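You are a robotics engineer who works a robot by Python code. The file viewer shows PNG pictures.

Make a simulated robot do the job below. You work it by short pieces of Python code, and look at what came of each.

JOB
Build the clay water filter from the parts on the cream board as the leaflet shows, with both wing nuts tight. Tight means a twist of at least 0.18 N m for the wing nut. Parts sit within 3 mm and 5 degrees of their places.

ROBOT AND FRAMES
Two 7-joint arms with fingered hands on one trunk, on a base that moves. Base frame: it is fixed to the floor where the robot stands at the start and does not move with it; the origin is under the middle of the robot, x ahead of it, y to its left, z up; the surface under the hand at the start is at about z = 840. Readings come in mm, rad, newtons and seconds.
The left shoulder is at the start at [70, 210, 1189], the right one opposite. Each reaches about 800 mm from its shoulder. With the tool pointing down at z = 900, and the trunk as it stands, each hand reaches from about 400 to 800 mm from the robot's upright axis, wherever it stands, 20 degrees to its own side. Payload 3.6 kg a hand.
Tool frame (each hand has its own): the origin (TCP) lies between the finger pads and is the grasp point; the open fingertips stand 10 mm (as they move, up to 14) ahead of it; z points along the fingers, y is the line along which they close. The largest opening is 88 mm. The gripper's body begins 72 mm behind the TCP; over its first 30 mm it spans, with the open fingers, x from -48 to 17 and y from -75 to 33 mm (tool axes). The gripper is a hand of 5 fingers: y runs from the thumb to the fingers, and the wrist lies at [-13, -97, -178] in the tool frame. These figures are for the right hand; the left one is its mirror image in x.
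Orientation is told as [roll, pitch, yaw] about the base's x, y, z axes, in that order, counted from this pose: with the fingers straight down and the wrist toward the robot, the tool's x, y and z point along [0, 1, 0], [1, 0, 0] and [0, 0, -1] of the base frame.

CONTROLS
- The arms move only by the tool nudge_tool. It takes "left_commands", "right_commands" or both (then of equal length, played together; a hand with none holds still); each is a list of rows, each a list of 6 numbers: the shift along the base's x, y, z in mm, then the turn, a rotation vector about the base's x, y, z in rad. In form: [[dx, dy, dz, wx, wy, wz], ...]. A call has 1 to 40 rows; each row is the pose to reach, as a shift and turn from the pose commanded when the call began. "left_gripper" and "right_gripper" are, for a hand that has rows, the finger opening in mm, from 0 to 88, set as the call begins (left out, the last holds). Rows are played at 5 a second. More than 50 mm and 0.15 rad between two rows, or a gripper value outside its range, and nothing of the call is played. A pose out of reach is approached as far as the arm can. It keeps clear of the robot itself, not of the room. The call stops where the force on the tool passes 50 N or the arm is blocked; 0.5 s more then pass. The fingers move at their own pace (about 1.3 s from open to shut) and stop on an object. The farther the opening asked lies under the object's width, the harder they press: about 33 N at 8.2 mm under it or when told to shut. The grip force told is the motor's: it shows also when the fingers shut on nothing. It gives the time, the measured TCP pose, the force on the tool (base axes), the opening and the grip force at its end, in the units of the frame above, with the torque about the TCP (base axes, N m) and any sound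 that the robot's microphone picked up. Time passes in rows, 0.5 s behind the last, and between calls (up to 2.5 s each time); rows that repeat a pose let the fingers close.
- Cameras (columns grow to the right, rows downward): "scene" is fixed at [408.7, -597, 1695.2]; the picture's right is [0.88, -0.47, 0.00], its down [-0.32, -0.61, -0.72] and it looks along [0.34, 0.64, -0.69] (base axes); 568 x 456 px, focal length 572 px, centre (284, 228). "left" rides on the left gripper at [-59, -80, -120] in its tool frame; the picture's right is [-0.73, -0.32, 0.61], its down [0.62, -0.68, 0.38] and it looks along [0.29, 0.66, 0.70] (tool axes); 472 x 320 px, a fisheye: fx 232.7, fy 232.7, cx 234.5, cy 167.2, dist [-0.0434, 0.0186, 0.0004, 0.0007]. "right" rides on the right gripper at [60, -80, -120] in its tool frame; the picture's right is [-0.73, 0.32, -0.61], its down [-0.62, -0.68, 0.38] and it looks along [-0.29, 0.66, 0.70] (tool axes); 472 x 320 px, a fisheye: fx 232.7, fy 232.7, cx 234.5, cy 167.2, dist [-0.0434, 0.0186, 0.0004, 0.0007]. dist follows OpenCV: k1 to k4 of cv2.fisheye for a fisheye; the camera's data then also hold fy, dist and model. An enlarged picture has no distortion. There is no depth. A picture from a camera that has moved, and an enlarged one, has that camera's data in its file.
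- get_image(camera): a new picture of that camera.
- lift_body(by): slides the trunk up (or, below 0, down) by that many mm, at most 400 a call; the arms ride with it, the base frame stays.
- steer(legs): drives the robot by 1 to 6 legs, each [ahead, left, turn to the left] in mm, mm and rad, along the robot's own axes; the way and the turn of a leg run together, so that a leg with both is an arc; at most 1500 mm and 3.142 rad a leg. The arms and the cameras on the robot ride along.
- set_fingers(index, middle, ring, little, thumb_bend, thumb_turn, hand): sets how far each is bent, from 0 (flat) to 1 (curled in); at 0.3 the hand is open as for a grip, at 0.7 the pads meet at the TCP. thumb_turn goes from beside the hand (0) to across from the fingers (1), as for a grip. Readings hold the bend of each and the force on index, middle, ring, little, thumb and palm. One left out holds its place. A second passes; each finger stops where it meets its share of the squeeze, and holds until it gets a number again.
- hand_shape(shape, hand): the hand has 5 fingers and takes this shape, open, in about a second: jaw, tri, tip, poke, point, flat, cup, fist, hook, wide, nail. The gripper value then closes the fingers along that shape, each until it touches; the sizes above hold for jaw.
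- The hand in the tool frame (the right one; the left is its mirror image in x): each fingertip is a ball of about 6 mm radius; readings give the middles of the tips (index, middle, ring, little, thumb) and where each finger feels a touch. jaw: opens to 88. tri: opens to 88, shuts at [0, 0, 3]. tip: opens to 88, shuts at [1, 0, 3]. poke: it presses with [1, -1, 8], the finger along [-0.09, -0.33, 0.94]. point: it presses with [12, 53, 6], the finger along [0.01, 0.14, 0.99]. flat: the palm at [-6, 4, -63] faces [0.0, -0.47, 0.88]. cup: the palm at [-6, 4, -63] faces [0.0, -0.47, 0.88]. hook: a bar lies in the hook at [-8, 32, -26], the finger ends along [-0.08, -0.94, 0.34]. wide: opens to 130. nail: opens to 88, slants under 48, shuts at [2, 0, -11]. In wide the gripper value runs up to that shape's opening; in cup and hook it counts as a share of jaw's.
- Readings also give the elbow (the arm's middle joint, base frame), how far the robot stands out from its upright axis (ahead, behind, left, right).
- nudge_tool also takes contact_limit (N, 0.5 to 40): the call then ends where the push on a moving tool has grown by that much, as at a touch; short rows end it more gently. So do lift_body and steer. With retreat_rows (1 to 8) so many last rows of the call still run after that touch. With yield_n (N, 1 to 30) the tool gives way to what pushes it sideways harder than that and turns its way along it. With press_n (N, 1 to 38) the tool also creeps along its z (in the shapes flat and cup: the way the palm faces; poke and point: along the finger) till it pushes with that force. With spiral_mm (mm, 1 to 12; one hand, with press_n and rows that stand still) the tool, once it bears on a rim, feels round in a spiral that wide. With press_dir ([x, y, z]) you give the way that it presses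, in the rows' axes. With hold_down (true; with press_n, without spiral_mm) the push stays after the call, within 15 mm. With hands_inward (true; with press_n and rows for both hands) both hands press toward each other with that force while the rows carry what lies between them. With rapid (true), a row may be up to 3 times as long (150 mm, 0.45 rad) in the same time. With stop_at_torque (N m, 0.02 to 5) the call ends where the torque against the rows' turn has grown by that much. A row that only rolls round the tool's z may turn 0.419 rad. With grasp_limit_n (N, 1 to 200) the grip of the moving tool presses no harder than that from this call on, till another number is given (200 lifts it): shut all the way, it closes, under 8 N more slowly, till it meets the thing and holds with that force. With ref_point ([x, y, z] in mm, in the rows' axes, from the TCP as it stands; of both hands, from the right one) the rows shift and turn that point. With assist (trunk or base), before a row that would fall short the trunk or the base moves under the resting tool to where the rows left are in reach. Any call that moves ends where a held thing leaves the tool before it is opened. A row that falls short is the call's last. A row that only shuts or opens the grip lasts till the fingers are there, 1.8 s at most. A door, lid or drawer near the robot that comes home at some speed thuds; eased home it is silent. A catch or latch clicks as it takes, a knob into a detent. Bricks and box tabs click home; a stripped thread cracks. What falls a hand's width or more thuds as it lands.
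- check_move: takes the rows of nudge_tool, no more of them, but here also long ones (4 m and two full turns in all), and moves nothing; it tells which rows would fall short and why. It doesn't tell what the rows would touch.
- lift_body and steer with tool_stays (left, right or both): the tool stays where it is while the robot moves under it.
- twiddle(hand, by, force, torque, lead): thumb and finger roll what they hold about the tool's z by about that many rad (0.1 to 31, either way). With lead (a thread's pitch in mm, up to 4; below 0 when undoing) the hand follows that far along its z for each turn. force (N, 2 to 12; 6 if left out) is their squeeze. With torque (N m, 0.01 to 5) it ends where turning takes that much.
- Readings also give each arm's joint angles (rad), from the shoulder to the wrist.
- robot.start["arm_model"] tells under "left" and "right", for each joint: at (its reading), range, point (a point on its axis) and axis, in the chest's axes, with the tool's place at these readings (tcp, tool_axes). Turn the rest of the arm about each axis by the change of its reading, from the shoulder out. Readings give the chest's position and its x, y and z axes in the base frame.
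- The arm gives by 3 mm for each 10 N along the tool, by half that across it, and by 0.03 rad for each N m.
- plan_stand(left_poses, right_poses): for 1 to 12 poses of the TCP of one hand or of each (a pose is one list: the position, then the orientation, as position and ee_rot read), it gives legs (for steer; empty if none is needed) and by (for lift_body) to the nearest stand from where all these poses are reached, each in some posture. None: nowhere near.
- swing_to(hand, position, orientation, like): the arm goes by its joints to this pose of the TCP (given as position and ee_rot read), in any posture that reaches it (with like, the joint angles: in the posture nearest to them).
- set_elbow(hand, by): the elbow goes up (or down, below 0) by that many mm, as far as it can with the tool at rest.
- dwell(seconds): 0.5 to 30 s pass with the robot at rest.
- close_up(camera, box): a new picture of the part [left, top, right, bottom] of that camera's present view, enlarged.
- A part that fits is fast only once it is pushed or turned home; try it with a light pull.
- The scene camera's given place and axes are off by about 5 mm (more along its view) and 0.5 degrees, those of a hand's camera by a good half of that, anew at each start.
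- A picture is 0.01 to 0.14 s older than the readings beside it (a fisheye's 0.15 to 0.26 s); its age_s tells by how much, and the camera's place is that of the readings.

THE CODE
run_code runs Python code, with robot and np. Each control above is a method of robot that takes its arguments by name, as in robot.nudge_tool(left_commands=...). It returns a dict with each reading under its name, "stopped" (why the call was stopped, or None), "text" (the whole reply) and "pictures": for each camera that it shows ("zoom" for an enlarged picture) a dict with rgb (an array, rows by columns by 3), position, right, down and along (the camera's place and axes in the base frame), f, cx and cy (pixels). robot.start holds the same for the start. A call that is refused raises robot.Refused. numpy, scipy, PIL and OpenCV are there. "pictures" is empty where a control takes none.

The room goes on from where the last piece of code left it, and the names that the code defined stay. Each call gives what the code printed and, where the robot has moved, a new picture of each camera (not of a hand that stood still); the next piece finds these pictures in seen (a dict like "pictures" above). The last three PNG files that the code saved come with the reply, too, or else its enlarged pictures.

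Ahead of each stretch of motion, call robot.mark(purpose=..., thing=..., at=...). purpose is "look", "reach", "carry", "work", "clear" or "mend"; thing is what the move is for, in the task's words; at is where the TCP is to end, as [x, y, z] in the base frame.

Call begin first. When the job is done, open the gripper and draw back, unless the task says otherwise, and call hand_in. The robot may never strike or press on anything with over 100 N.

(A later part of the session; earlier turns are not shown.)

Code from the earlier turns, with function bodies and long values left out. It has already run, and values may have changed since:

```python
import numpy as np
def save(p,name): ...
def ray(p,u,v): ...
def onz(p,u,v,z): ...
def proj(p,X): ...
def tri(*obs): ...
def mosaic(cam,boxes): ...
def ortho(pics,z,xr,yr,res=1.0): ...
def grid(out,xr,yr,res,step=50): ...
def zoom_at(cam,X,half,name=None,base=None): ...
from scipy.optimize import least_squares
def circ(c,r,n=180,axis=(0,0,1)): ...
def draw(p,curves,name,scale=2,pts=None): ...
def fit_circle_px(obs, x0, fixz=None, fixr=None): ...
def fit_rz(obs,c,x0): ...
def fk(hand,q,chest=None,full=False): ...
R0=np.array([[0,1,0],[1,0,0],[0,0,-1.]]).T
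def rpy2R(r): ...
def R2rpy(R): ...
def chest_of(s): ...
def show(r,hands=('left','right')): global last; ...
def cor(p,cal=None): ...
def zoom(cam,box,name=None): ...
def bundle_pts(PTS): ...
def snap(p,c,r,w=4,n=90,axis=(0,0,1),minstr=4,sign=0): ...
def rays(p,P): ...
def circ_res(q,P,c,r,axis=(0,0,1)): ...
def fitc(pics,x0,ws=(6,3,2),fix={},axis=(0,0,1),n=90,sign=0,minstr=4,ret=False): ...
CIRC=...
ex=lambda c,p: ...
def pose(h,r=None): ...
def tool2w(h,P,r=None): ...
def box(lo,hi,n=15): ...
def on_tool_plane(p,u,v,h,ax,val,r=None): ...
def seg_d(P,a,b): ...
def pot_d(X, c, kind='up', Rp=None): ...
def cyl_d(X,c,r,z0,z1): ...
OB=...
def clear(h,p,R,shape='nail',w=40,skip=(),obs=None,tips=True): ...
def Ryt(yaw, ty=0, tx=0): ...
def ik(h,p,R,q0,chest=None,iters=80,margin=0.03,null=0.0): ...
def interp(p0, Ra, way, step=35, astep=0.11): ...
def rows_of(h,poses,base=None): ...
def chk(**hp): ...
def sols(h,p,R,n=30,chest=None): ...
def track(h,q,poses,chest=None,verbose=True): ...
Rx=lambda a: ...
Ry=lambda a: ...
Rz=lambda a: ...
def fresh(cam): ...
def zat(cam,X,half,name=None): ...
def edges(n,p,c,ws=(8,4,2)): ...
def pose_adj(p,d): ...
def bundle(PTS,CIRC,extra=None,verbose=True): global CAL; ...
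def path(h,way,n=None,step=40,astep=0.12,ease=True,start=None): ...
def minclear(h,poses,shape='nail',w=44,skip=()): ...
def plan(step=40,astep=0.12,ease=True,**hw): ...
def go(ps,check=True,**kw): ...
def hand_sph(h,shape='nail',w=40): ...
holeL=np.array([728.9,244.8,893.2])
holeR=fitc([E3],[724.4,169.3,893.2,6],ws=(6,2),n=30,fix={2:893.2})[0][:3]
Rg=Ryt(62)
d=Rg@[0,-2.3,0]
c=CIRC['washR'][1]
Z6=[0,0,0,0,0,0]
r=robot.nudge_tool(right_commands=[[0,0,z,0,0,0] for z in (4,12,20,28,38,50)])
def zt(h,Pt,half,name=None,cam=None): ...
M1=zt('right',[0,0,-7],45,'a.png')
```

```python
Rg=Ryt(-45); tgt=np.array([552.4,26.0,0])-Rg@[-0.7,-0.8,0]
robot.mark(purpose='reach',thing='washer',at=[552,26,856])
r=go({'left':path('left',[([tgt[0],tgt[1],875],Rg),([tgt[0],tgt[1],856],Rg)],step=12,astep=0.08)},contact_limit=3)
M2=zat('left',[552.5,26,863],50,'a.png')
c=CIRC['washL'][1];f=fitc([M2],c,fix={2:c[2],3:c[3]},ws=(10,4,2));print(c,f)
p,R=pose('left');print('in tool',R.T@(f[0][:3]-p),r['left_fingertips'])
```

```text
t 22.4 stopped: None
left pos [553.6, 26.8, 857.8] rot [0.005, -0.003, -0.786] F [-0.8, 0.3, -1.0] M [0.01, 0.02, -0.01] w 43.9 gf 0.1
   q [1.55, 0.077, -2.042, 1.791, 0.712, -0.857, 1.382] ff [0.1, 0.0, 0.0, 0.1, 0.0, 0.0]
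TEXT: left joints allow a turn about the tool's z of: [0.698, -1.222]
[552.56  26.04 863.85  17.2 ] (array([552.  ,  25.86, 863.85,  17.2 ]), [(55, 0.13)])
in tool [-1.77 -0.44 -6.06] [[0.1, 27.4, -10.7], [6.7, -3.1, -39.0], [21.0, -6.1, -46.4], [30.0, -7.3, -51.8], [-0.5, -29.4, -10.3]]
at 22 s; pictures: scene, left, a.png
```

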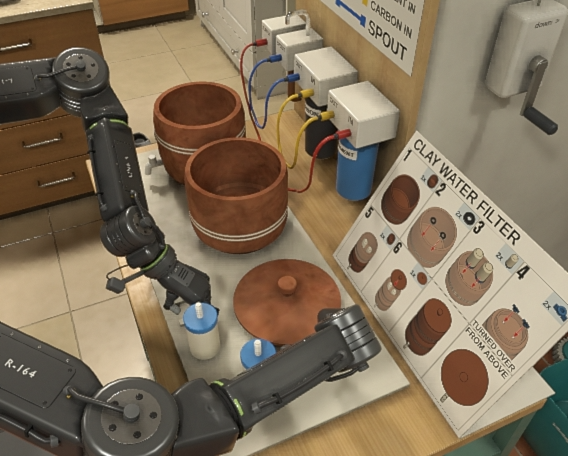

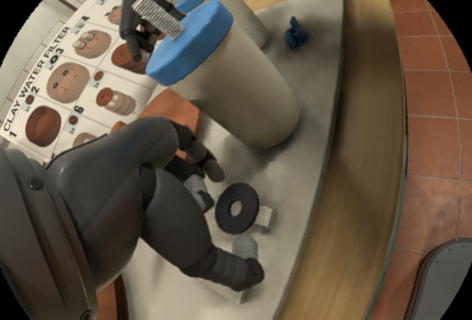

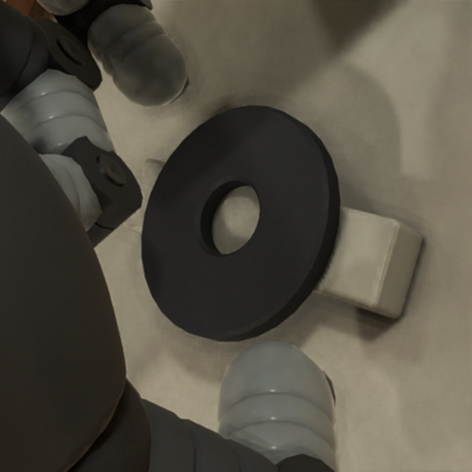

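```python
f=fitc([M2],c,fix={3:17.1},ws=(10,4,2));print(f,R.T@(f[0][:3]-p))
d=Rg@[-0.9,0.3,2.4]
robot.mark(purpose='work',thing='washer',at=[552.5,26,855.5])
r=robot.nudge_tool(left_commands=[[*d,0,0,0]]); show(r,['left'])
r=robot.nudge_tool(left_commands=[Z6],left_gripper=0,grasp_limit_n=5); show(r,['left'])
print(r['left_fingertips'])
M2=zt('left',[0,0,-7],45,'a.png')
```

```text
(array([551.13,  26.  , 864.81,  17.1 ]), [(57, 0.14)]) [-2.28 -1.16 -7.02]
t 23.0 stopped: None
left pos [553.6, 26.0, 853.1] rot [0.005, -0.002, -0.788] F [0.1, -0.8, 0.8] M [0.01, 0.01, 0.02] w 43.9 gf 0.2
   q [1.543, 0.072, -2.044, 1.784, 0.707, -0.855, 1.382] ff [0.1, 0.0, 0.0, 0.0, 0.1, 0.1]
TEXT: left joints allow a turn about the tool's z of: [0.698, -1.222]
t 24.7 stopped: None
left pos [553.8, 25.7, 856.4] rot [0.005, -0.004, -0.788] F [0.6, 0.8, 2.6] M [-0.01, 0.01, -0.01] w 26.5 gf 5.0
   q [1.545, 0.072, -2.042, 1.784, 0.707, -0.855, 1.382] ff [5.5, 0.0, 0.0, 0.0, 5.3, 0.1]
TEXT: left joints allow a turn about the tool's z of: [0.698, -1.222]
[[-1.1, 18.9, -10.2], [6.9, -2.9, -44.6], [20.9, -6.4, -51.0], [29.5, -6.1, -55.4], [-1.1, -21.9, -11.2]]
at 25 s; pictures: scene, left, a.png
```

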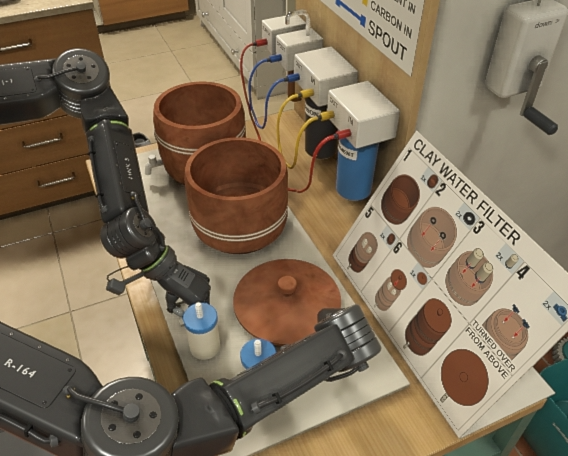

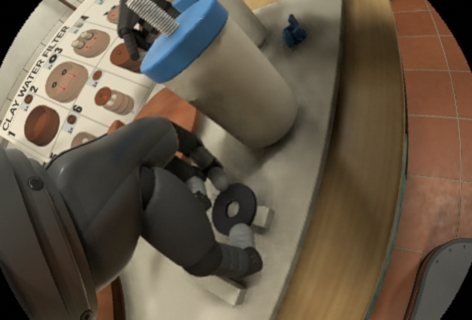

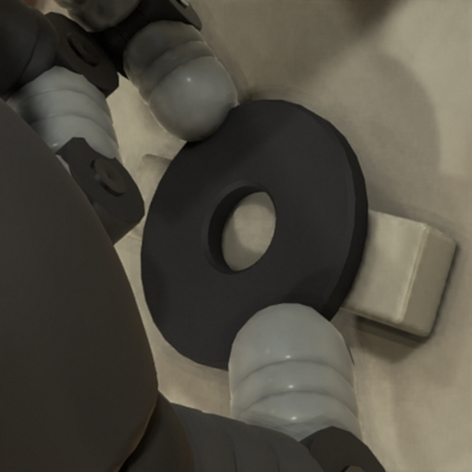

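```python
RL=Ryt(-57,-12,7); wtL=np.array([-1.2,-1.4,-6.5])
pf=holeR+[0,0,4]-RL@wtL
print(pf,clear('left',pf,RL,w=40,tips=False,obs={'upper':lambda X:np.where(X[:,2]>925,OB['upper'](X),99)}))
p,R=pose('left')
ps=path('left',[(p+[0,0,12],R),(p+[0,0,60],R),([585,75,1030],R),(pf+[-25,-10,165],RL),(pf+[0,8,125],RL),(pf+[0,6,70],RL)],step=32)
print(len(ps),[minclear('left',[q],w=28)[:3] for q in ps])
chk(left=ps);
```

```text
[724.32 168.73 890.47] {'upper': (11.4, 0)}
16 [(10.7, 'candL', 41), (11.1, 'candL', 42), (18.3, 'candL', 43), (38.9, 'candL', 43), (67.8, 'candL', 43), (80.1, 'upper', 53), (72.6, 'upper', 53), (63.3, 'upper', 53), (50.2, 'upper', 40), (42.1, 'upper', 44), (44.4, 'upper', 44), (46.6, 'upper', 44), (30.8, 'upper', 43), (13.7, 'upper', 42), (8.8, 'upper', 42), (9.2, 'upper', 42)]
every row is in reach
left fingertips at the last pose, as now bent (base frame): [[733.0, 158.0, 966.0], [737.0, 182.0, 1001.0], [748.0, 191.0, 1004.0], [757.0, 197.0, 1007.0], [713.0, 193.0, 972.0]]
at 25 s; pictures: scene
```

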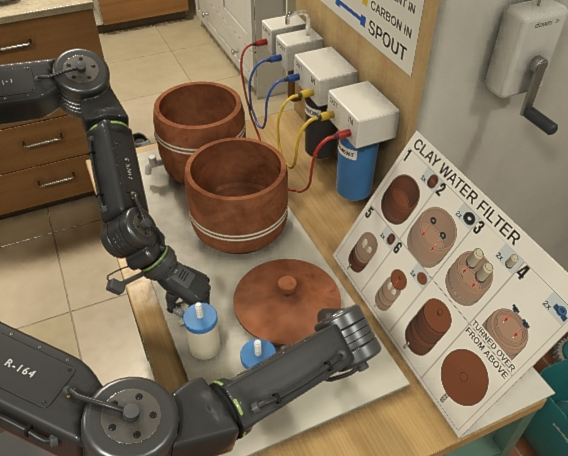

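```python
ps=path('left',[(p+[0,0,12],R),(p+[0,0,60],R),([585,75,1030],R),(pf+[-25,-5,165],RL),(pf+[-3,16,125],RL),(pf+[-2,14,55],RL)],step=32)
print(len(ps),[minclear('left',[q],w=28)[0] for q in ps])
robot.mark(purpose='carry',thing='washer',at=[float(v) for v in pf])
r=go({'left':ps})
M2=zt('left',[0,0,-7],45,'a.png')
M3=zat('left',[726,200,893],75,'b.png')
M4=zat('scene',[726,200,1020],75,'c.png')
```

```text
17 [10.7, 11.1, 17.8, 36.2, 64.2, 80.9, 74.9, 64.4, 53.4, 42.9, 42.7, 51.1, 42.7, 29.0, 17.2, 18.5, 18.1]
t 28.9 stopped: None
left pos [720.9, 184.3, 942.0] rot [-0.209, 0.122, -1.013] F [0.2, 0.0, -0.5] M [-0.02, -0.02, 0.0] w 24.8 gf 5.1
   q [1.543, 0.382, -1.731, 1.164, 1.96, -0.939, -0.286] ff [5.5, 0.0, 0.1, 0.0, 4.6, 0.0]
TEXT: left joints allow a turn about the tool's z of: [0.524, -1.92]
at 29 s; pictures: scene, left, a.png, b.png, c.png
```

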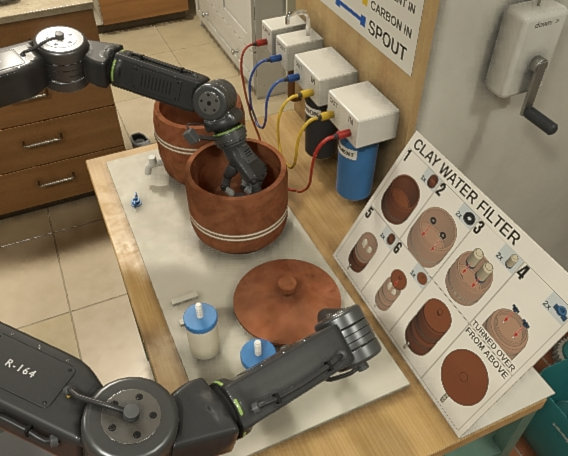

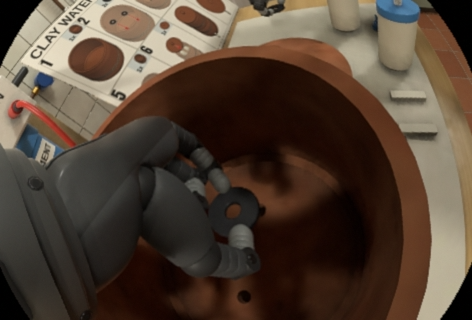

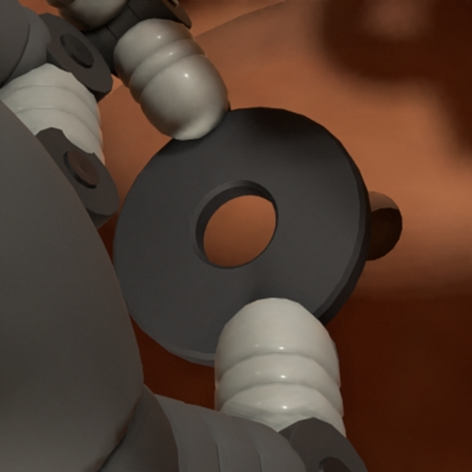

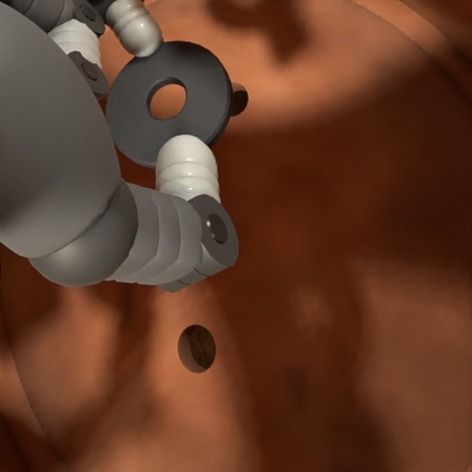

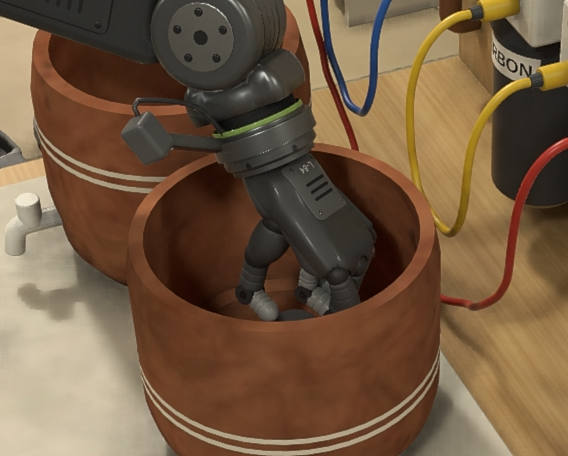

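```python
def fit_ring(p,sets,c0,n0,prior=None):
    q=cor(p)
    n0=np.array(n0,float);e1=np.cross(n0,[1,0.3,0.1]);e1/=np.linalg.norm(e1);e2=np.cross(n0,e1)
    nf=lambda x:(n0+x[3]*e1+x[4]*e2)/np.linalg.norm(n0+x[3]*e1+x[4]*e2)
    def res(x):
        n=nf(x); return np.concatenate([circ_res(q,P,x[:3]-n*dz,r,n) for P,r,dz in sets])
    s=least_squares(res,np.r_[c0,0,0],loss='soft_l1',f_scale=0.2); return s.x[:3],nf(s.x),np.sqrt(np.mean(s.fun**2))
outer=[(240,107),(280,113),(320,137),(350,180),(360,225),(348,272),(325,305),(200,354),(160,335),(128,300),(113,250),(125,195),(160,150)]
inner=[(243,180),(268,189),(279,212),(273,242),(252,262),(225,268),(203,257),(194,232),(203,203),(222,186)]
p,R=pose('left')
c,n,e=fit_ring(M2,[(outer,16.9,0),(inner,5.7,0)],p+R@[0,0,-8],-R[:,2]);print(c,n,e,'tool',R.T@(c-p),R.T@n)
print(last['left_fingertips'])
print('holeL',fitc([M3],[*holeL,5.9],fix={2:893.2},ws=(10,4,2),n=40),holeL)
print('holeR',fit_circle_px([(cor(M2),[(372,191),(390,198),(402,220),(397,242),(382,257),(367,262)])],[724,169,893.2,5.9],fixz=893.2,fixr=5.9),holeR)
draw(cor(M2),[circ(c,16.9,90,n),circ(c,5.7,40,n),circ(c-3*n,5.7,40,n),circ(c-3*n,17,90,n),circ(holeR,5.9,40)],'a.png')
```

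```text
[726.18 182.88 942.63] [-0.1  -0.07  0.99] 0.32863416670619966 tool [ 3.41  3.89 -1.86] [-0.33 -0.11 -0.94]
[[-1.2, 18.6, -9.9], [6.9, -1.8, -48.3], [21.7, -4.8, -52.9], [31.5, -5.1, -58.1], [-0.5, -22.4, -10.0]]
holeL (array([729.16, 244.57, 893.2 ,   6.04]), [(40, 0.01)]) [728.9 244.8 893.2]
holeR (array([724.78, 169.3 , 893.2 ,   5.9 ]), np.float64(0.18455803597189646)) [724.17 169.34 893.2 ]
at 29 s; pictures: a.png
```

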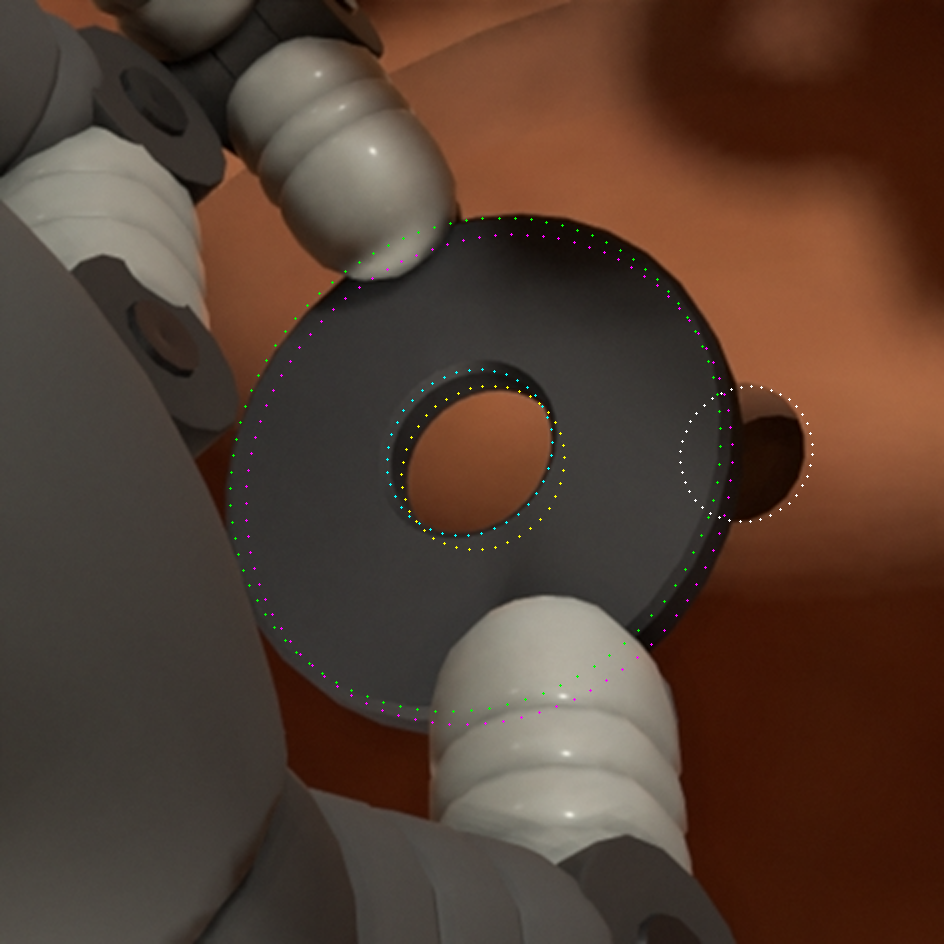

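```python
holeR=np.array([724.6,169.3,893.2]); holeL=np.array([729.1,244.6,893.2])
RL=Ryt(-57,-12,5.5); wtL=np.array([0.3,-0.5,-8.])
o=RL@wtL; pf=np.array([holeR[0]-o[0],holeR[1]-o[1],896.])
print(pf,clear('left',pf-[0,0,5],RL,w=38,tips=False,obs={'upper':lambda X:np.where(X[:,2]>925,OB['upper'](X),99)}))
r=go({'left':path('left',[(pf+[0,3,18],RL),(pf,RL)],step=10)},contact_limit=2.5)
M2=zt('left',[0,0,-7],45,'a.png')
M4=zat('scene',[726,200,1020],75,'c.png')
```

```text
[722.81 168.46 896.  ] {'upper': (8.1, 0)}
t 31.4 stopped: None
left pos [722.5, 166.6, 896.9] rot [-0.211, 0.093, -1.022] F [0.9, 0.6, 0.1] M [-0.01, -0.02, -0.03] w 24.9 gf 5.7
   q [1.44, 0.33, -1.716, 1.093, 1.93, -0.867, -0.342] ff [6.8, 0.1, 0.0, 0.0, 5.6, 0.0]
TEXT: left joints allow a turn about the tool's z of: [0.524, -2.094]
at 31 s; pictures: scene, left, a.png, c.png
```

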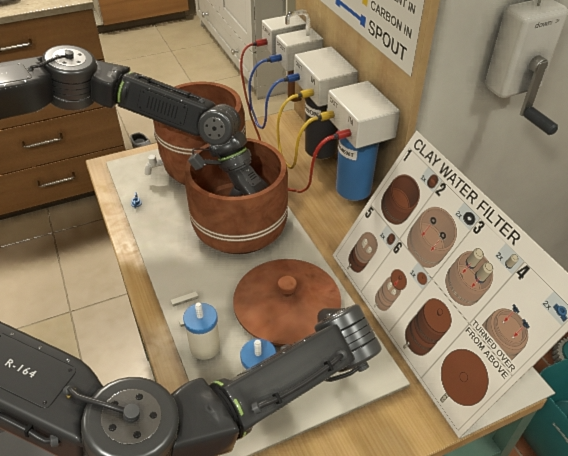

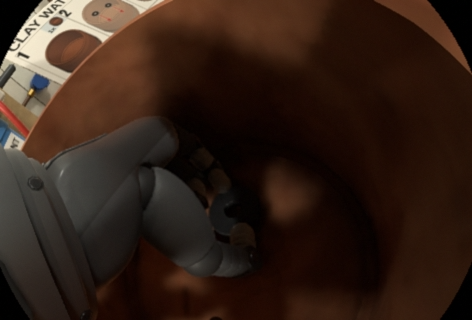

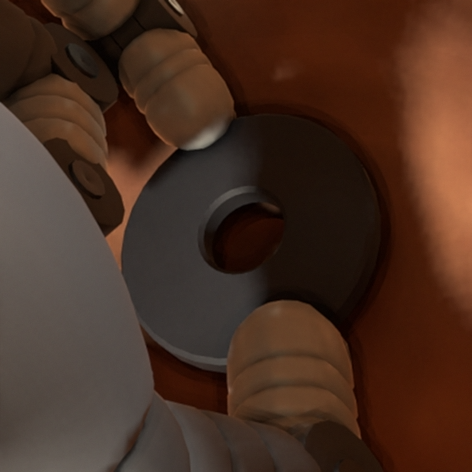

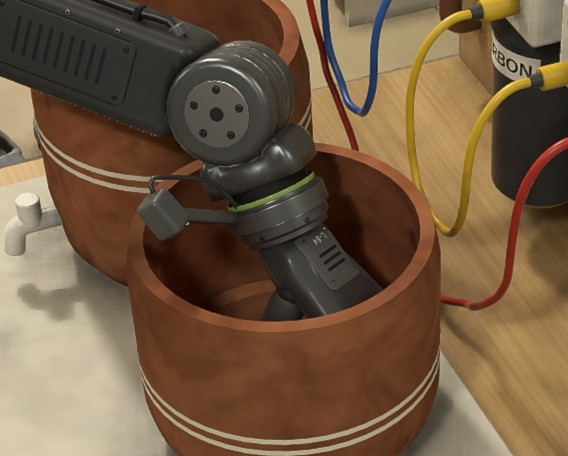

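```python
def bright(p,g=0.5):
    q=dict(p); a=np.asarray(p['rgb']).astype(float)/255; q['rgb']=(a**g*255); return q
p,R=pose('left')
full=fresh('left')
UPc=CIRC['upi'][1]
f=fitc([full],UPc,fix={2:UPc[2],3:UPc[3]},ws=(6,3,2),n=180);print(f,UPc)
c=p+R@wtL; print('washer',c,'hole',holeR)
draw(cor(bright(M2)),[circ(c,17,90,n),circ(c,5.9,40,n),circ(holeR,5.9,40)],'a.png')
draw(cor(bright(full)),[circ(UPc[:3],UPc[3],360),circ(holeL,5.9,20),circ(holeR,5.9,20),circ([*UPc[:2],893.2],72,180)],'b.png')
print(fk('left',last['left_joint angles'],chest_of(last))[0],last['chest position'])
```

```text
(array([ 717.15,  214.42, 1012.74,   86.53]), [(29, 0.1)]) [ 727.24  206.98 1012.74   86.53]
washer [724.3  167.44 904.67] hole [724.6 169.3 893.2]
[721.95 168.34 897.16] [134.4, 159.8, 1185.5]
at 31 s; pictures: a.png, b.png
```

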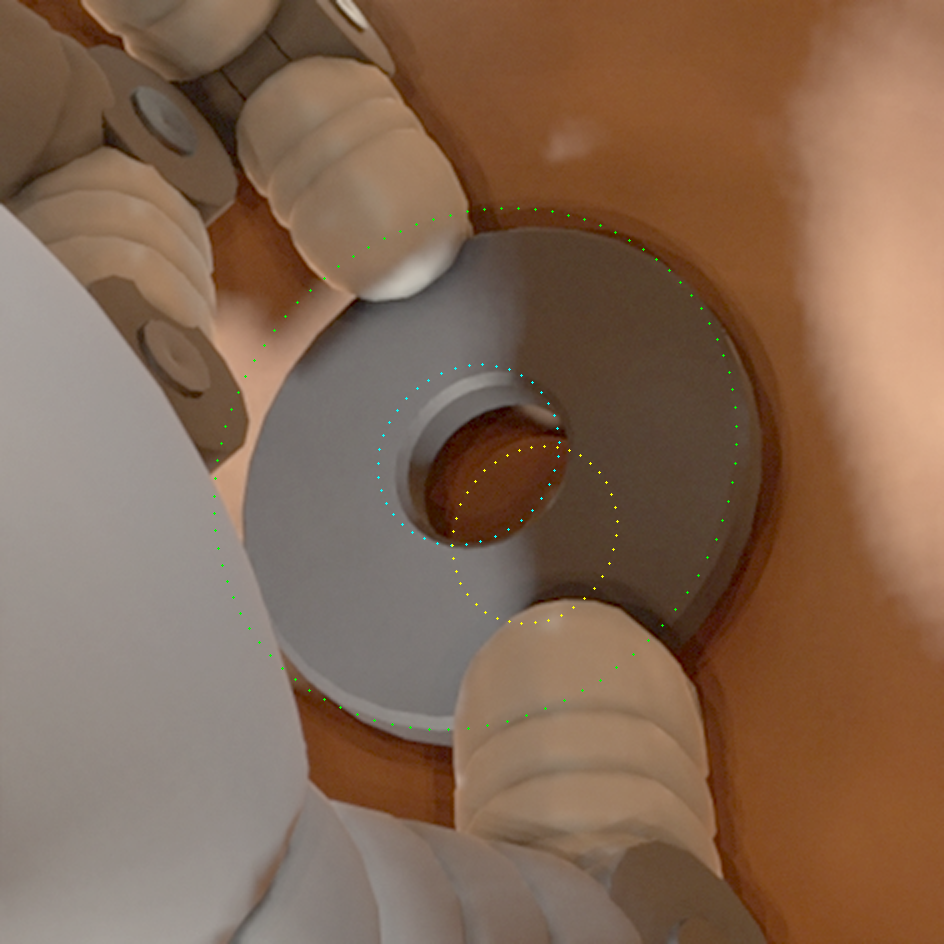

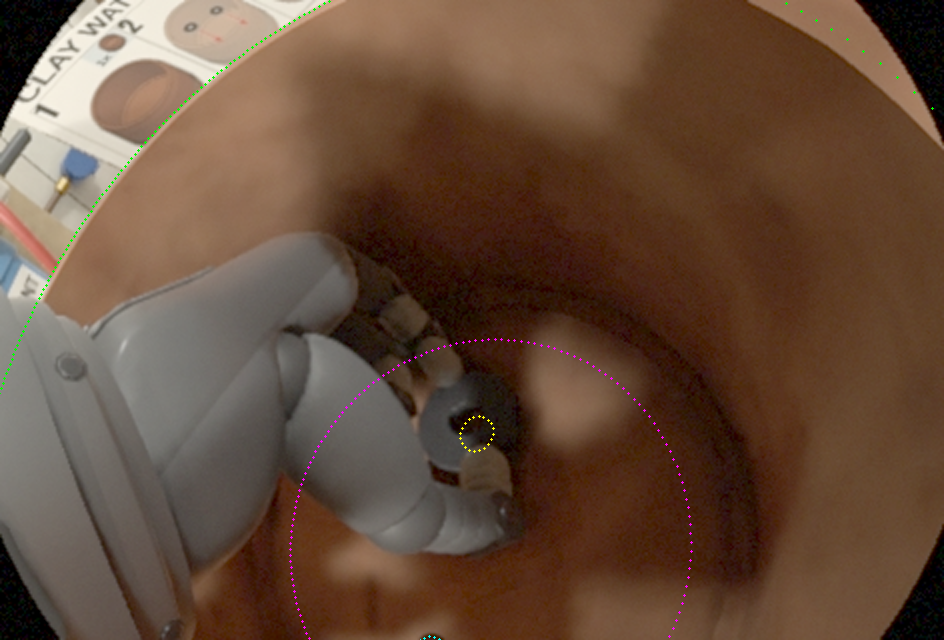

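```python
M5=zt('left',[0,0,-7],20)
a=np.asarray(M5['rgb']).astype(float); q=dict(M5); q['rgb']=np.clip(a/np.percentile(a[200:300,200:300],95),0,1)**0.7*255
draw(cor(q),[circ(holeR,5.9,30)],'a.png')
print(M5['position'],last['left_position'],M5['age_s'])
```

```text
[ 659.1  208.6 1031.1] [722.5, 166.6, 896.9] 0.164
at 31 s; pictures: a.png
```

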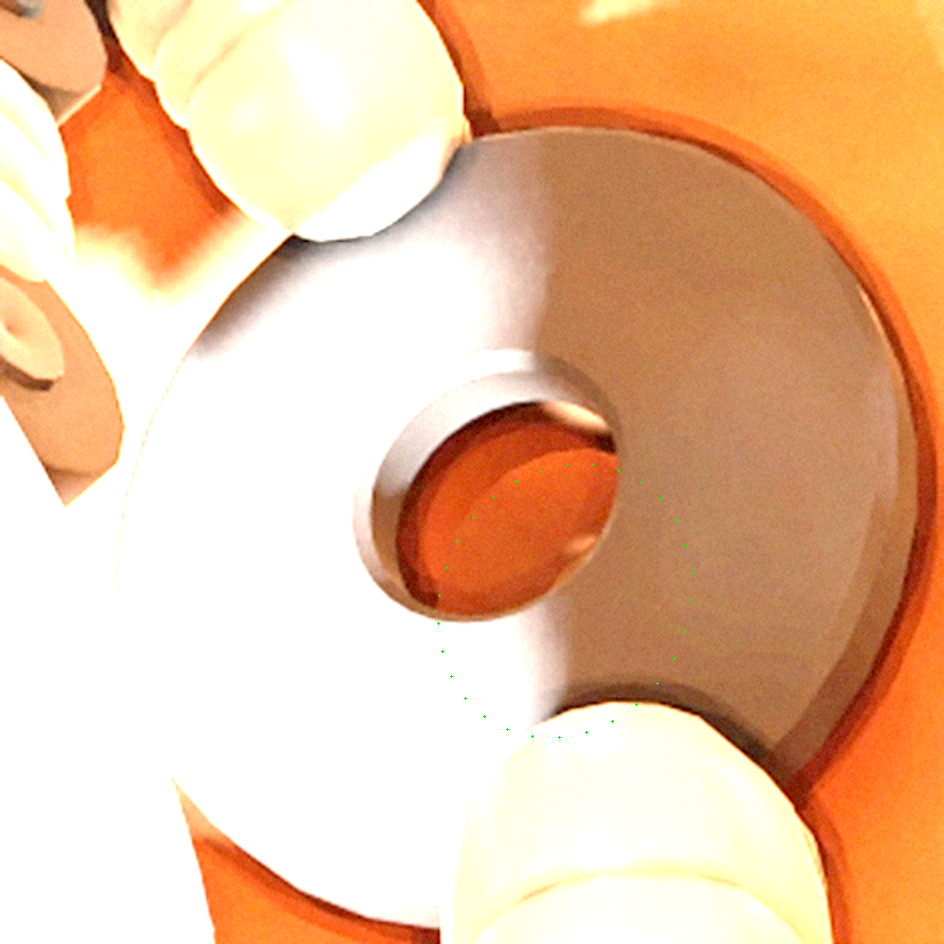

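```python
hx,e=fit_circle_px([(cor(M5),np.array([(438,570),(452,525),(490,483),(540,457),(590,449),(615,452)])/2)],[*holeR,5.9],fixz=893.2,fixr=5.9);print(hx,e)
ft=np.array(last['left_fingertips']);ym=(ft[0,1]+ft[4,1])/2;print(ym)
for yy in (ym,ym+1,ym+2):
    wt=on_tool_plane(M5,487/2,486/2,'left',1,yy); print(wt,tool2w('left',wt))
outer=np.array([(470,142),(540,128),(640,135),(760,185),(860,290),(912,400),(915,520),(880,650),(805,765),(430,926),(330,900),(230,840),(135,700),(120,560),(160,420),(240,290)])/2
inner=np.array([(510,349),(570,364),(612,410),(622,480),(598,550),(540,603),(465,622),(395,598),(355,535),(370,450),(430,380)])/2
c,n,e=fit_ring(M5,[(outer,17.1,1.0),(inner,6.0,0)],p+R@[0,0,-8],-R[:,2]);print(c,n,e,'tool',R.T@(c-p),R.T@n)
```

```text
[724.82 168.64 893.2    5.9 ] 0.09061376769575241
-0.8999999999999986
[ 0.06 -0.9  -6.79] [[723.62 167.61 903.58]]
[ 0.82  0.1  -5.38] [[724.44 167.12 901.96]]
[ 1.58  1.1  -3.97] [[725.27 166.62 900.33]]
[723.42 167.66 903.37] [-0.05 -0.12  0.99] 0.24419745604721652 tool [-0.03 -1.02 -6.54] [-0.31 -0.02 -0.95]
at 31 s; pictures: none, as the robot has not moved
```

```python
r=robot.nudge_tool(left_commands=[[1.1,0.8,-2.5,0,0,0],[1.1,0.8,-4,0,0,0],[1.1,0.8,-5.2,0,0,0]],contact_limit=2); show(r,['left'])
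M5=zt('left',[0,0,-7],20)
def enh(p,pc=95,g=0.7,box=(200,300)):
    a=np.asarray(p['rgb']).astype(float); q=dict(p); q['rgb']=np.clip(a/np.percentile(a[box[0]:box[1],box[0]:box[1]],pc),0,1)**g*255; return q
draw(cor(enh(M5,99)),[circ(holeR,5.9,30)],'a.png')
```

```text
t 32.4 stopped: None
left pos [723.9, 168.6, 891.9] rot [-0.209, 0.094, -1.019] F [0.6, 0.7, -0.7] M [-0.02, 0.03, 0.01] w 25.1 gf 5.5
   q [1.429, 0.326, -1.712, 1.08, 1.93, -0.866, -0.354] ff [6.9, 0.0, 0.0, 0.0, 5.8, 0.0]
TEXT: left joints allow a turn about the tool's z of: [0.524, -2.094]
at 32 s; pictures: scene, left, a.png
```

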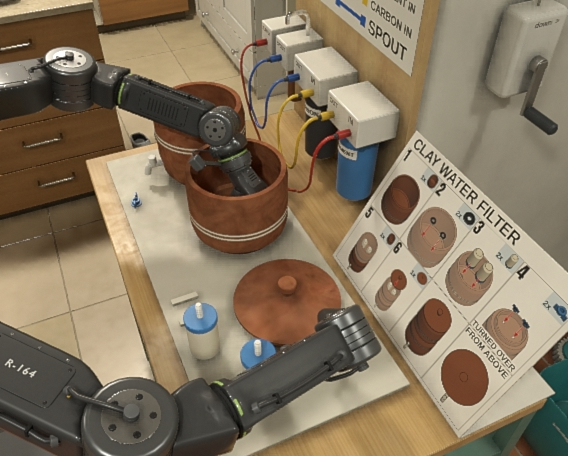

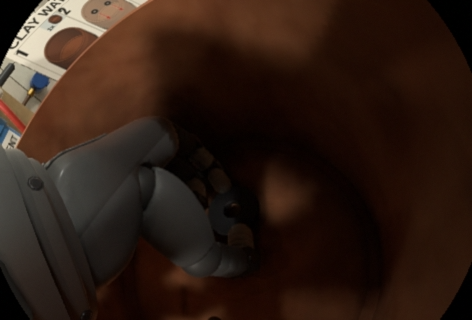

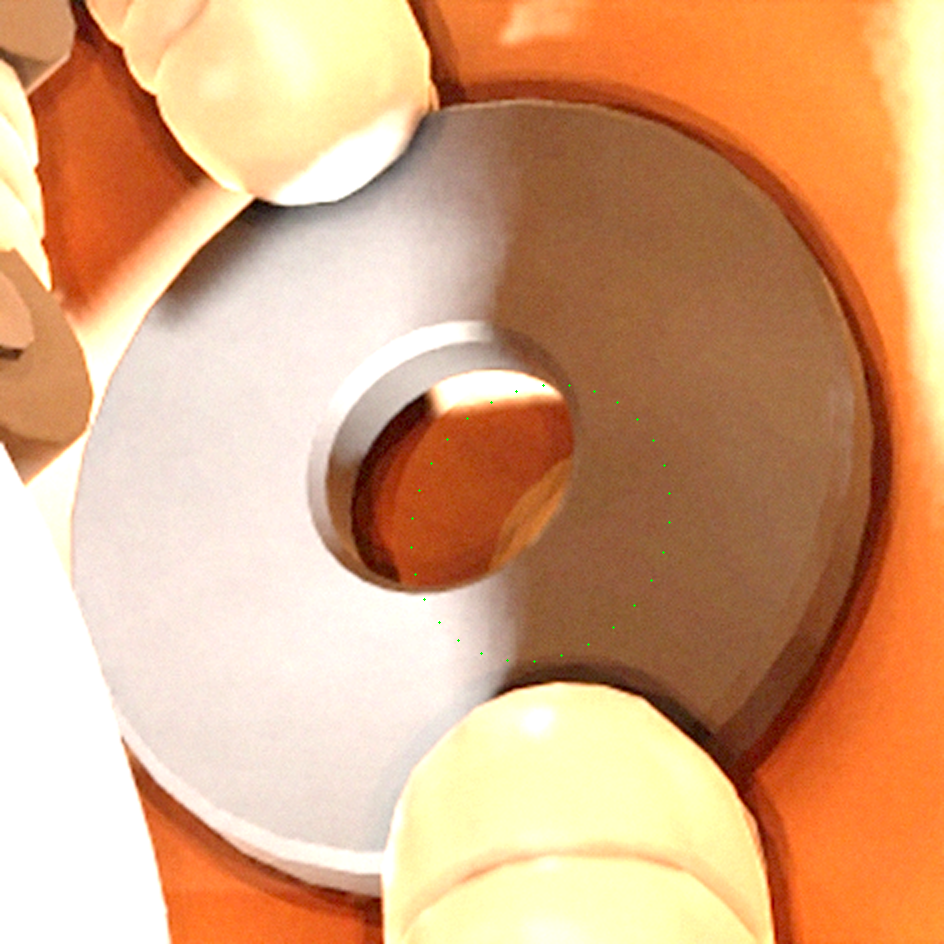

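```python
p,R=pose('left')
hx,e=fit_circle_px([(cor(M5),np.array([(402,578),(393,520),(400,478),(420,440),(440,415)])/2)],[*holeR,5.9],fixz=893.2,fixr=5.9);print(hx,e)
print('floor underside',fit_rz([(cor(M5),np.array([(494,565),(505,520),(535,483),(570,459)])/2)],hx,[883,5.9]))
for z in (881,883,885,887): print(z,[round(float(np.hypot(*(onz(cor(M5),u/2,v/2,z)-hx[:3])[:2])),1) for u,v in [(494,565),(505,520),(535,483),(570,459)]])
outer=np.array([(440,108),(530,100),(630,115),(740,175),(830,275),(868,390),(872,500),(835,640),(750,768),(380,894),(280,868),(180,805),(100,680),(72,540),(110,370),(200,240)])/2
inner=np.array([(465,320),(525,333),(567,378),(579,445),(555,520),(497,573),(420,592),(348,568),(308,500),(325,415),(385,348)])/2
c,n,e=fit_ring(M5,[(outer,17.1,1.0),(inner,6.0,0)],p+R@[0,0,-8],-R[:,2]);print(c,n,e,'tool',R.T@(c-p),R.T@n)
```

```text
[725.52 168.8  893.2    5.9 ] 0.019887386851076355
floor underside (array([884.82,   4.98]), np.float64(0.04689726133807038))
881 [6.8, 7.2, 7.1, 6.9]
883 [5.8, 6.0, 5.9, 5.9]
885 [4.8, 4.9, 4.8, 4.9]
887 [3.9, 3.8, 3.8, 4.1]
[725.63 168.8  899.97] [-0.1  -0.11  0.99] 0.28252658285789245 tool [-0.14 -0.03 -8.26] [-0.34 -0.05 -0.94]
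at 32 s; pictures: none, as the robot has not moved
```

```python
r=robot.nudge_tool(left_commands=[[0,0,-1.2,0,0,0]]); show(r,['left'])
robot.mark(purpose='clear',thing='washer',at=[724,169,891])
r=robot.nudge_tool(left_commands=[Z6],left_gripper=38); show(r,['left'])
M5=zt('left',[0,0,-5],24)
draw(cor(enh(M5,99)),[circ(holeR,5.9,30),circ(holeR+[0,0,3],17.1,60)],'a.png')
```

```text
t 32.8 stopped: None
left pos [723.2, 167.8, 891.6] rot [-0.209, 0.094, -1.019] F [0.2, -0.5, -0.3] M [0.02, 0.02, -0.01] w 25.1 gf 5.2
   q [1.428, 0.326, -1.712, 1.08, 1.929, -0.864, -0.354] ff [6.9, 0.0, 0.0, 0.1, 5.9, 0.0]
TEXT: left joints allow a turn about the tool's z of: [0.524, -2.094]
t 34.4 stopped: None
left pos [723.2, 167.9, 891.5] rot [-0.209, 0.094, -1.019] F [0.1, 0.2, 0.3] M [-0.01, 0.04, 0.01] w 39.0 gf 0.1
   q [1.428, 0.326, -1.712, 1.08, 1.929, -0.864, -0.354] ff [0.1, 0.1, 0.1, 0.0, 0.0, 0.0]
TEXT: left joints allow a turn about the tool's z of: [0.524, -2.094]
at 34 s; pictures: scene, left, a.png
```

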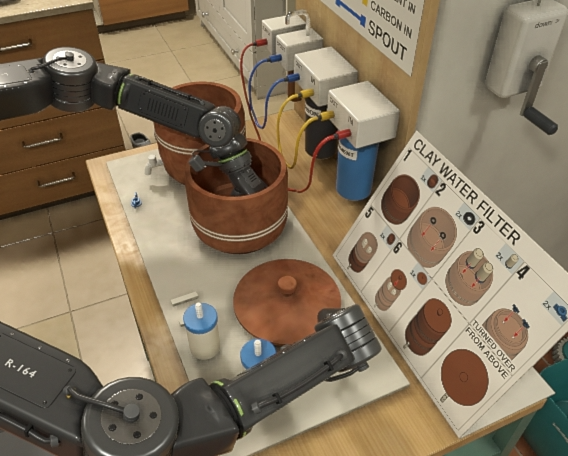

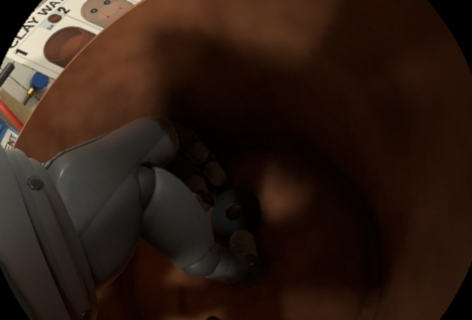

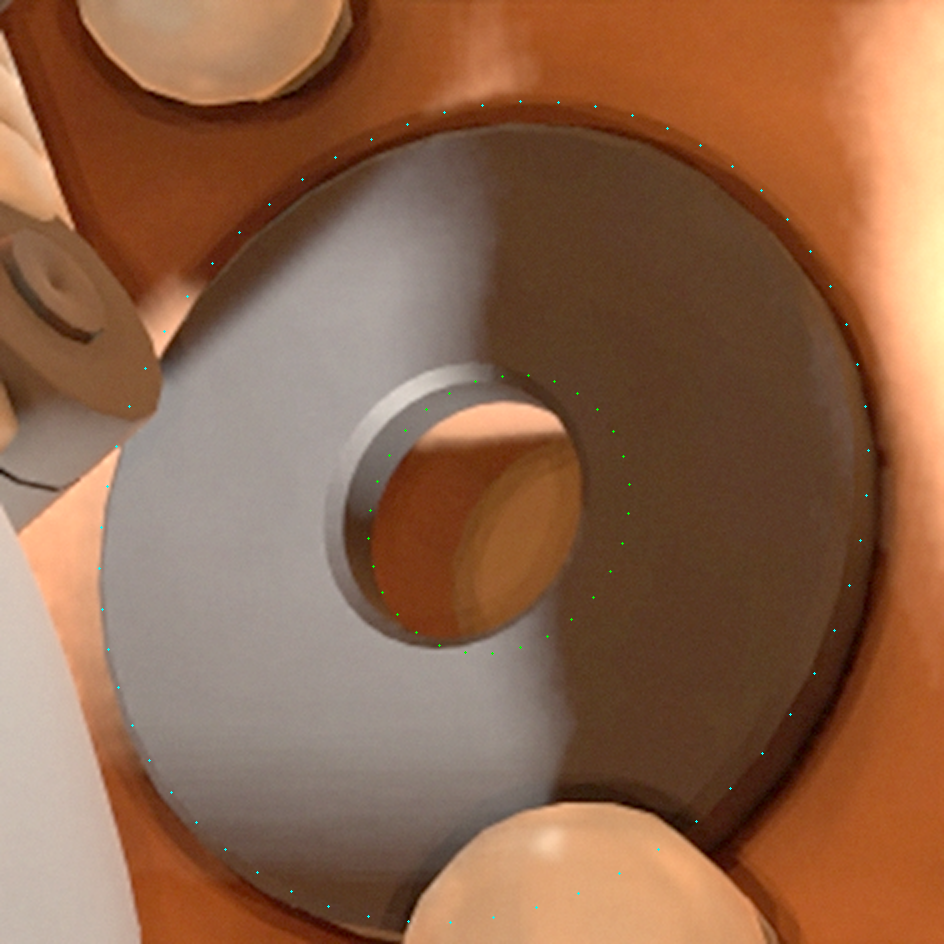

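```python
M1=zt('right',[0,0,-7],24,'a.png')
pR,RR_=pose('right'); p,R=pose('left')
RR=Ryt(50,12,5.5); wtR=np.array([1.0,-1.2,-7.]); o=RR@wtR; pfR=np.array([holeL[0]-o[0],holeL[1]-o[1],896.])
print(pfR,clear('right',pfR-[0,0,5],RR,w=38,tips=False,obs={'upper':lambda X:np.where(X[:,2]>925,OB['upper'](X),99)}))
RHL=Rx(-90)@R0; RHR=Rx(90)@R0
pl=path('left',[(p+[0,1,10],R),(p+[-2,14,55],R),(p+[-3,16,130],R),([700,230,1075],Ryt(-45,-12,5)),([600,350,1110],Rx(-45)@Ryt(-10))],step=36)
pr=path('right',[(pR+[0,0,90],RR_),([715,-110,1050],Ryt(58,4,2)),([715,120,1065],RR),(pfR+[-6,-22,155],RR),(pfR+[-4,-15,120],RR),(pfR+[-3,-13,50],RR)],step=32)
print(len(pl),len(pr))
def pad(ps,n,front=0,h=None):
    return [pose(h)]*front+list(ps)+[ps[-1]]*(n-len(ps)-front)
def h2h(pl,pr,sl='nail',sr='nail',wl=40,wr_=40):
    a=hand_sph('left',sl,wl);b=hand_sph('right',sr,wr_);out=[]
    for (p1,R1),(p2,R2) in zip(pl,pr):
        A_=a[:,:3]@R1.T+p1;B_=b[:,:3]@R2.T+p2
        out.append(round(float((np.linalg.norm(A_[:,None]-B_[None],axis=2)-a[:,3,None]-b[None,:,3]).min())))
    return out
n=len(pr); pl2=pad(pl,n)
print(h2h(pl2,pr)); print([minclear('left',[q],w=38)[0] for q in pl]); print([minclear('right',[q],w=28)[0] for q in pr])
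chk(left=pl2,right=pr);
```

```text
[729.06 245.32 896.  ] {'upper': (8.9, 0)}
16 22
Traceback (most recent call last):
  File "code51", line 18, in <module>
    n=len(pr); pl2=pad(pl,n)
                   ~~~^^^^^^
  File "code51", line 11, in pad
    return [pose(h)]*front+list(ps)+[ps[-1]]*(n-len(ps)-front)
            ~~~~^^^
  File "code19", line 4, in pose
    return np.array(r[h+'_position'],float),rpy2R(r[h+'_ee_rot'])
                      ~^~~~~~~~~~~~
TypeError: unsupported operand type(s) for +: 'NoneType' and 'str'
at 34 s; pictures: a.png
```

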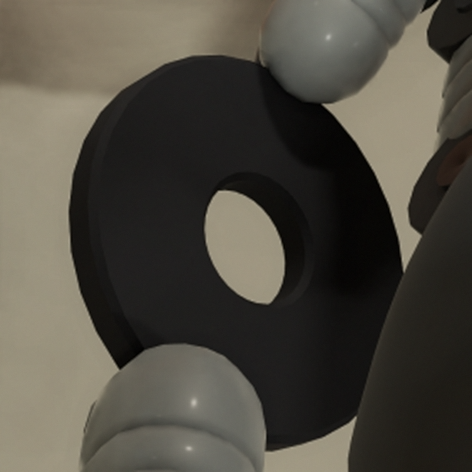

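```python
def pad(ps,n,front=0,h=None):
    return ([pose(h)]*front if front else [])+list(ps)+[ps[-1]]*(n-len(ps)-front)
outer=[(215,55),(170,62),(120,100),(97,160),(96,240),(115,310),(135,345),(270,450),(320,440),(355,418),(402,265),(380,195),(335,115)]
inner=[(240,168),(215,180),(203,215),(212,265),(245,303),(280,311),(308,290),(313,245),(295,200),(268,176)]
c,n_,e=fit_ring(M1,[(outer,16.8,0.2),(inner,6.0,0)],pR+RR_@[0,0,-8],-RR_[:,2]);print(c,n_,e,'tool',RR_.T@(c-pR),RR_.T@n_,last['right_fingertips'],last['right_gripper_width'])
n=len(pr); pl2=pad(pl,n)
print(h2h(pl2,pr)); print([minclear('left',[q],w=38)[0] for q in pl]); print([minclear('right',[q],w=28)[0] for q in pr])
chk(left=pl2,right=pr);
```

```text
[ 715.83 -165.37  905.07] [0.05 0.03 1.  ] 0.15285566335233103 tool [-1.22 -0.31 -8.67] [-0.03  0.05 -1.  ] [[2.0, 19.1, -9.4], [-7.4, -2.5, -47.0], [-21.0, -4.9, -53.7], [-31.3, -4.6, -58.0], [0.2, -21.2, -11.0]] 27.1
[245, 255, 257, 253, 244, 244, 242, 237, 231, 224, 217, 210, 204, 198, 187, 171, 151, 143, 136, 133, 134, 136]
[4.7, 15.2, 14.7, 25.2, 48.0, 71.5, 73.1, 75.1, 81.1, 87.6, 87.1, 86.8, 86.4, 85.2, 84.5, 84.6]
[10.9, 18.3, 37.0, 53.5, 73.3, 95.8, 113.0, 126.8, 126.1, 102.6, 81.5, 64.9, 54.2, 55.6, 57.5, 65.2, 62.2, 49.6, 30.4, 16.1, 17.8, 18.1]
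every row is in reach
left fingertips at the last pose, as now bent (base frame): [[625.0, 354.0, 1121.0], [599.0, 384.0, 1132.0], [598.0, 399.0, 1127.0], [600.0, 411.0, 1125.0], [575.0, 361.0, 1115.0]]
right fingertips at the last pose, as now bent (base frame): [[740.0, 248.0, 954.0], [741.0, 223.0, 991.0], [751.0, 211.0, 995.0], [760.0, 205.0, 997.0], [715.0, 215.0, 959.0]]
at 34 s; pictures: scene
```

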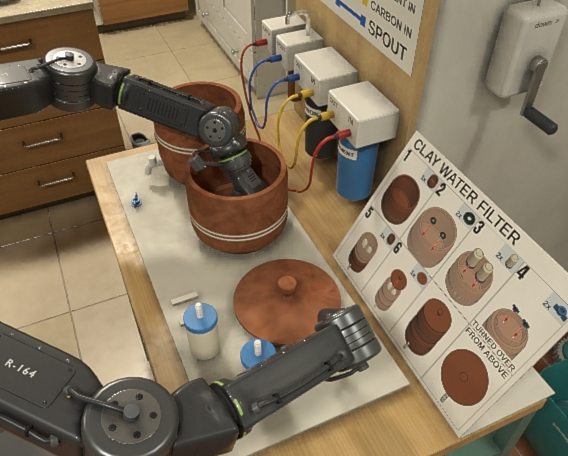

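```python
robot.mark(purpose='carry',thing='washer',at=[float(v) for v in pfR])
r=go({'left':pl2,'right':pr})
M1=zt('right',[0,0,-7],28,'a.png')
M3=zat('right',[726,207,893],70,'b.png')
```

```text
t 40.1 stopped: None
left pos [600.2, 350.1, 1109.3] rot [-0.778, -0.127, -0.126] F [0.2, 0.0, -0.9] M [-0.06, 0.01, 0.04] w 39.0 gf 0.0
   q [1.782, 1.438, -1.698, 2.178, 1.77, -0.565, 0.773] ff [0.0, 0.1, 0.1, 0.0, 0.1, 0.0]
right pos [727.4, 232.7, 947.4] rot [0.209, 0.094, 0.893] F [0.3, -0.8, -0.5] M [0.01, 0.01, 0.0] w 27.2 gf 2.4
   q [1.473, 0.15, -1.602, 1.028, 1.728, -0.929, -0.016] ff [3.7, 0.0, 0.0, 0.0, 3.7, 0.0]
TEXT: left joints allow a turn about the tool's z of: [0.175, -2.094] | right joints allow a turn about the tool's z of: [1.571, -0.524]
at 40 s; pictures: scene, right, left, a.png, b.png
```

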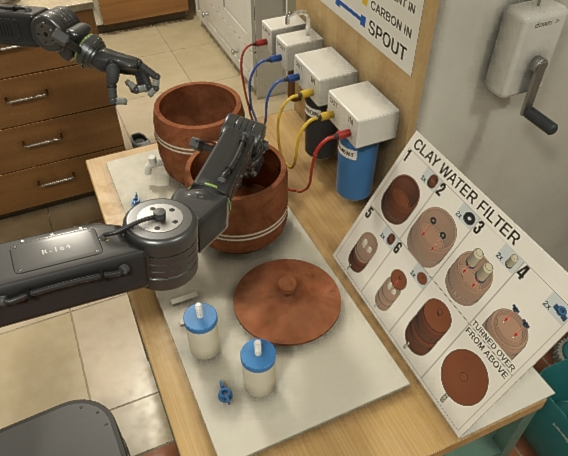

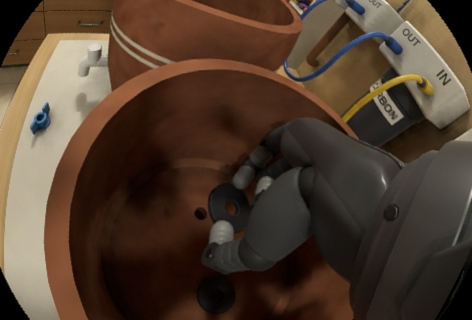

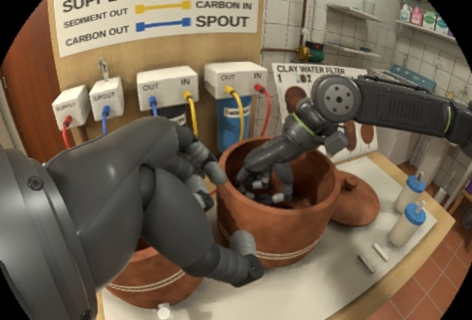

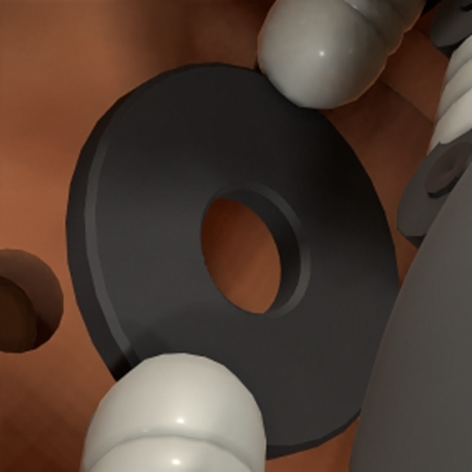

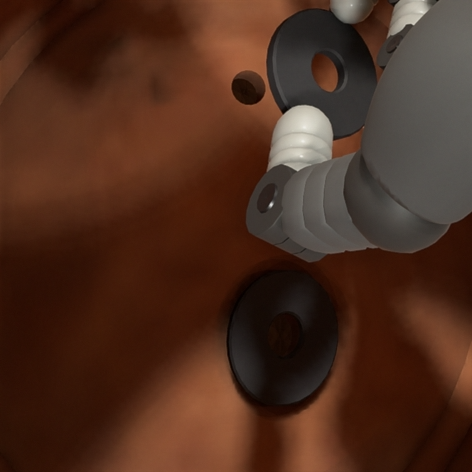

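```python
pR,RR_=pose('right')
hl=fitc([M3],[*holeL,5.9],fix={2:893.2,3:5.9},ws=(10,4,2),n=40);print('holeL',hl,holeL)
print('washer1',fitc([M3],[*holeR[:2],895.5,17.2],fix={2:895.5,3:17.2},ws=(10,4,2),n=60,minstr=2),holeR)
outer=[(215,63),(170,69),(118,105),(92,165),(90,245),(110,318),(132,355),(270,457),(320,445),(353,420),(398,265),(378,195),(330,118)]
inner=[(240,183),(215,193),(200,228),(208,275),(240,312),(276,320),(303,300),(310,257),(294,212),(266,190)]
c,n_,e=fit_ring(M1,[(outer,16.8,0.2),(inner,6.0,0)],pR+RR_@[0,0,-8],-RR_[:,2]);print(c,n_,e,'tool',RR_.T@(c-pR),RR_.T@n_,last['right_fingertips'])
```

```text
holeL (array([729.73, 243.28, 893.2 ,   5.9 ]), [(40, 0.12)]) [729.1 244.6 893.2]
washer1 (array([725.5 , 168.78, 895.5 ,  17.2 ]), [(40, 0.11)]) [724.6 169.3 893.2]
[729.42 229.99 955.19] [ 0.25 -0.05  0.97] 0.14999140418452184 tool [-1.61 -1.57 -8.19] [-0.02  0.03 -1.  ] [[2.0, 19.1, -9.4], [-7.3, -3.1, -46.2], [-20.7, -4.3, -52.4], [-31.1, -5.6, -57.4], [0.6, -21.6, -11.8]]
at 40 s; pictures: none, as the robot has not moved
```

```python
wtR=RR_.T@(c-pR); d=np.array([hl[0][0]+0.8,hl[0][1],901.5])-c; print(d,pR+d,clear('right',pR+d-[0,0,4],RR_,w=38,tips=False,obs={'upper':lambda X:np.where(X[:,2]>925,OB['upper'](X),99)}))
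r=go({'right':path('right',[(pR+d+[0,-3,18],RR_),(pR+d,RR_)],step=10)},contact_limit=2.5)
M5=zt('right',[0,0,-7],24)
draw(cor(enh(M5,99)),[circ(holeL,5.9,30)],'a.png')
```

```text
[  1.11  13.29 -53.69] [728.51 245.99 893.71] {'upper': (7.4, 0)}
t 42.9 stopped: None
right pos [728.9, 245.7, 892.0] rot [0.201, 0.093, 0.892] F [-0.3, 0.2, 0.2] M [0.0, 0.0, 0.01] w 27.1 gf 2.8
   q [1.372, 0.077, -1.607, 0.915, 1.686, -0.866, -0.075] ff [4.1, 0.0, 0.1, 0.0, 4.1, 0.0]
TEXT: right joints allow a turn about the tool's z of: [1.396, -0.349]
at 43 s; pictures: scene, right, a.png
```

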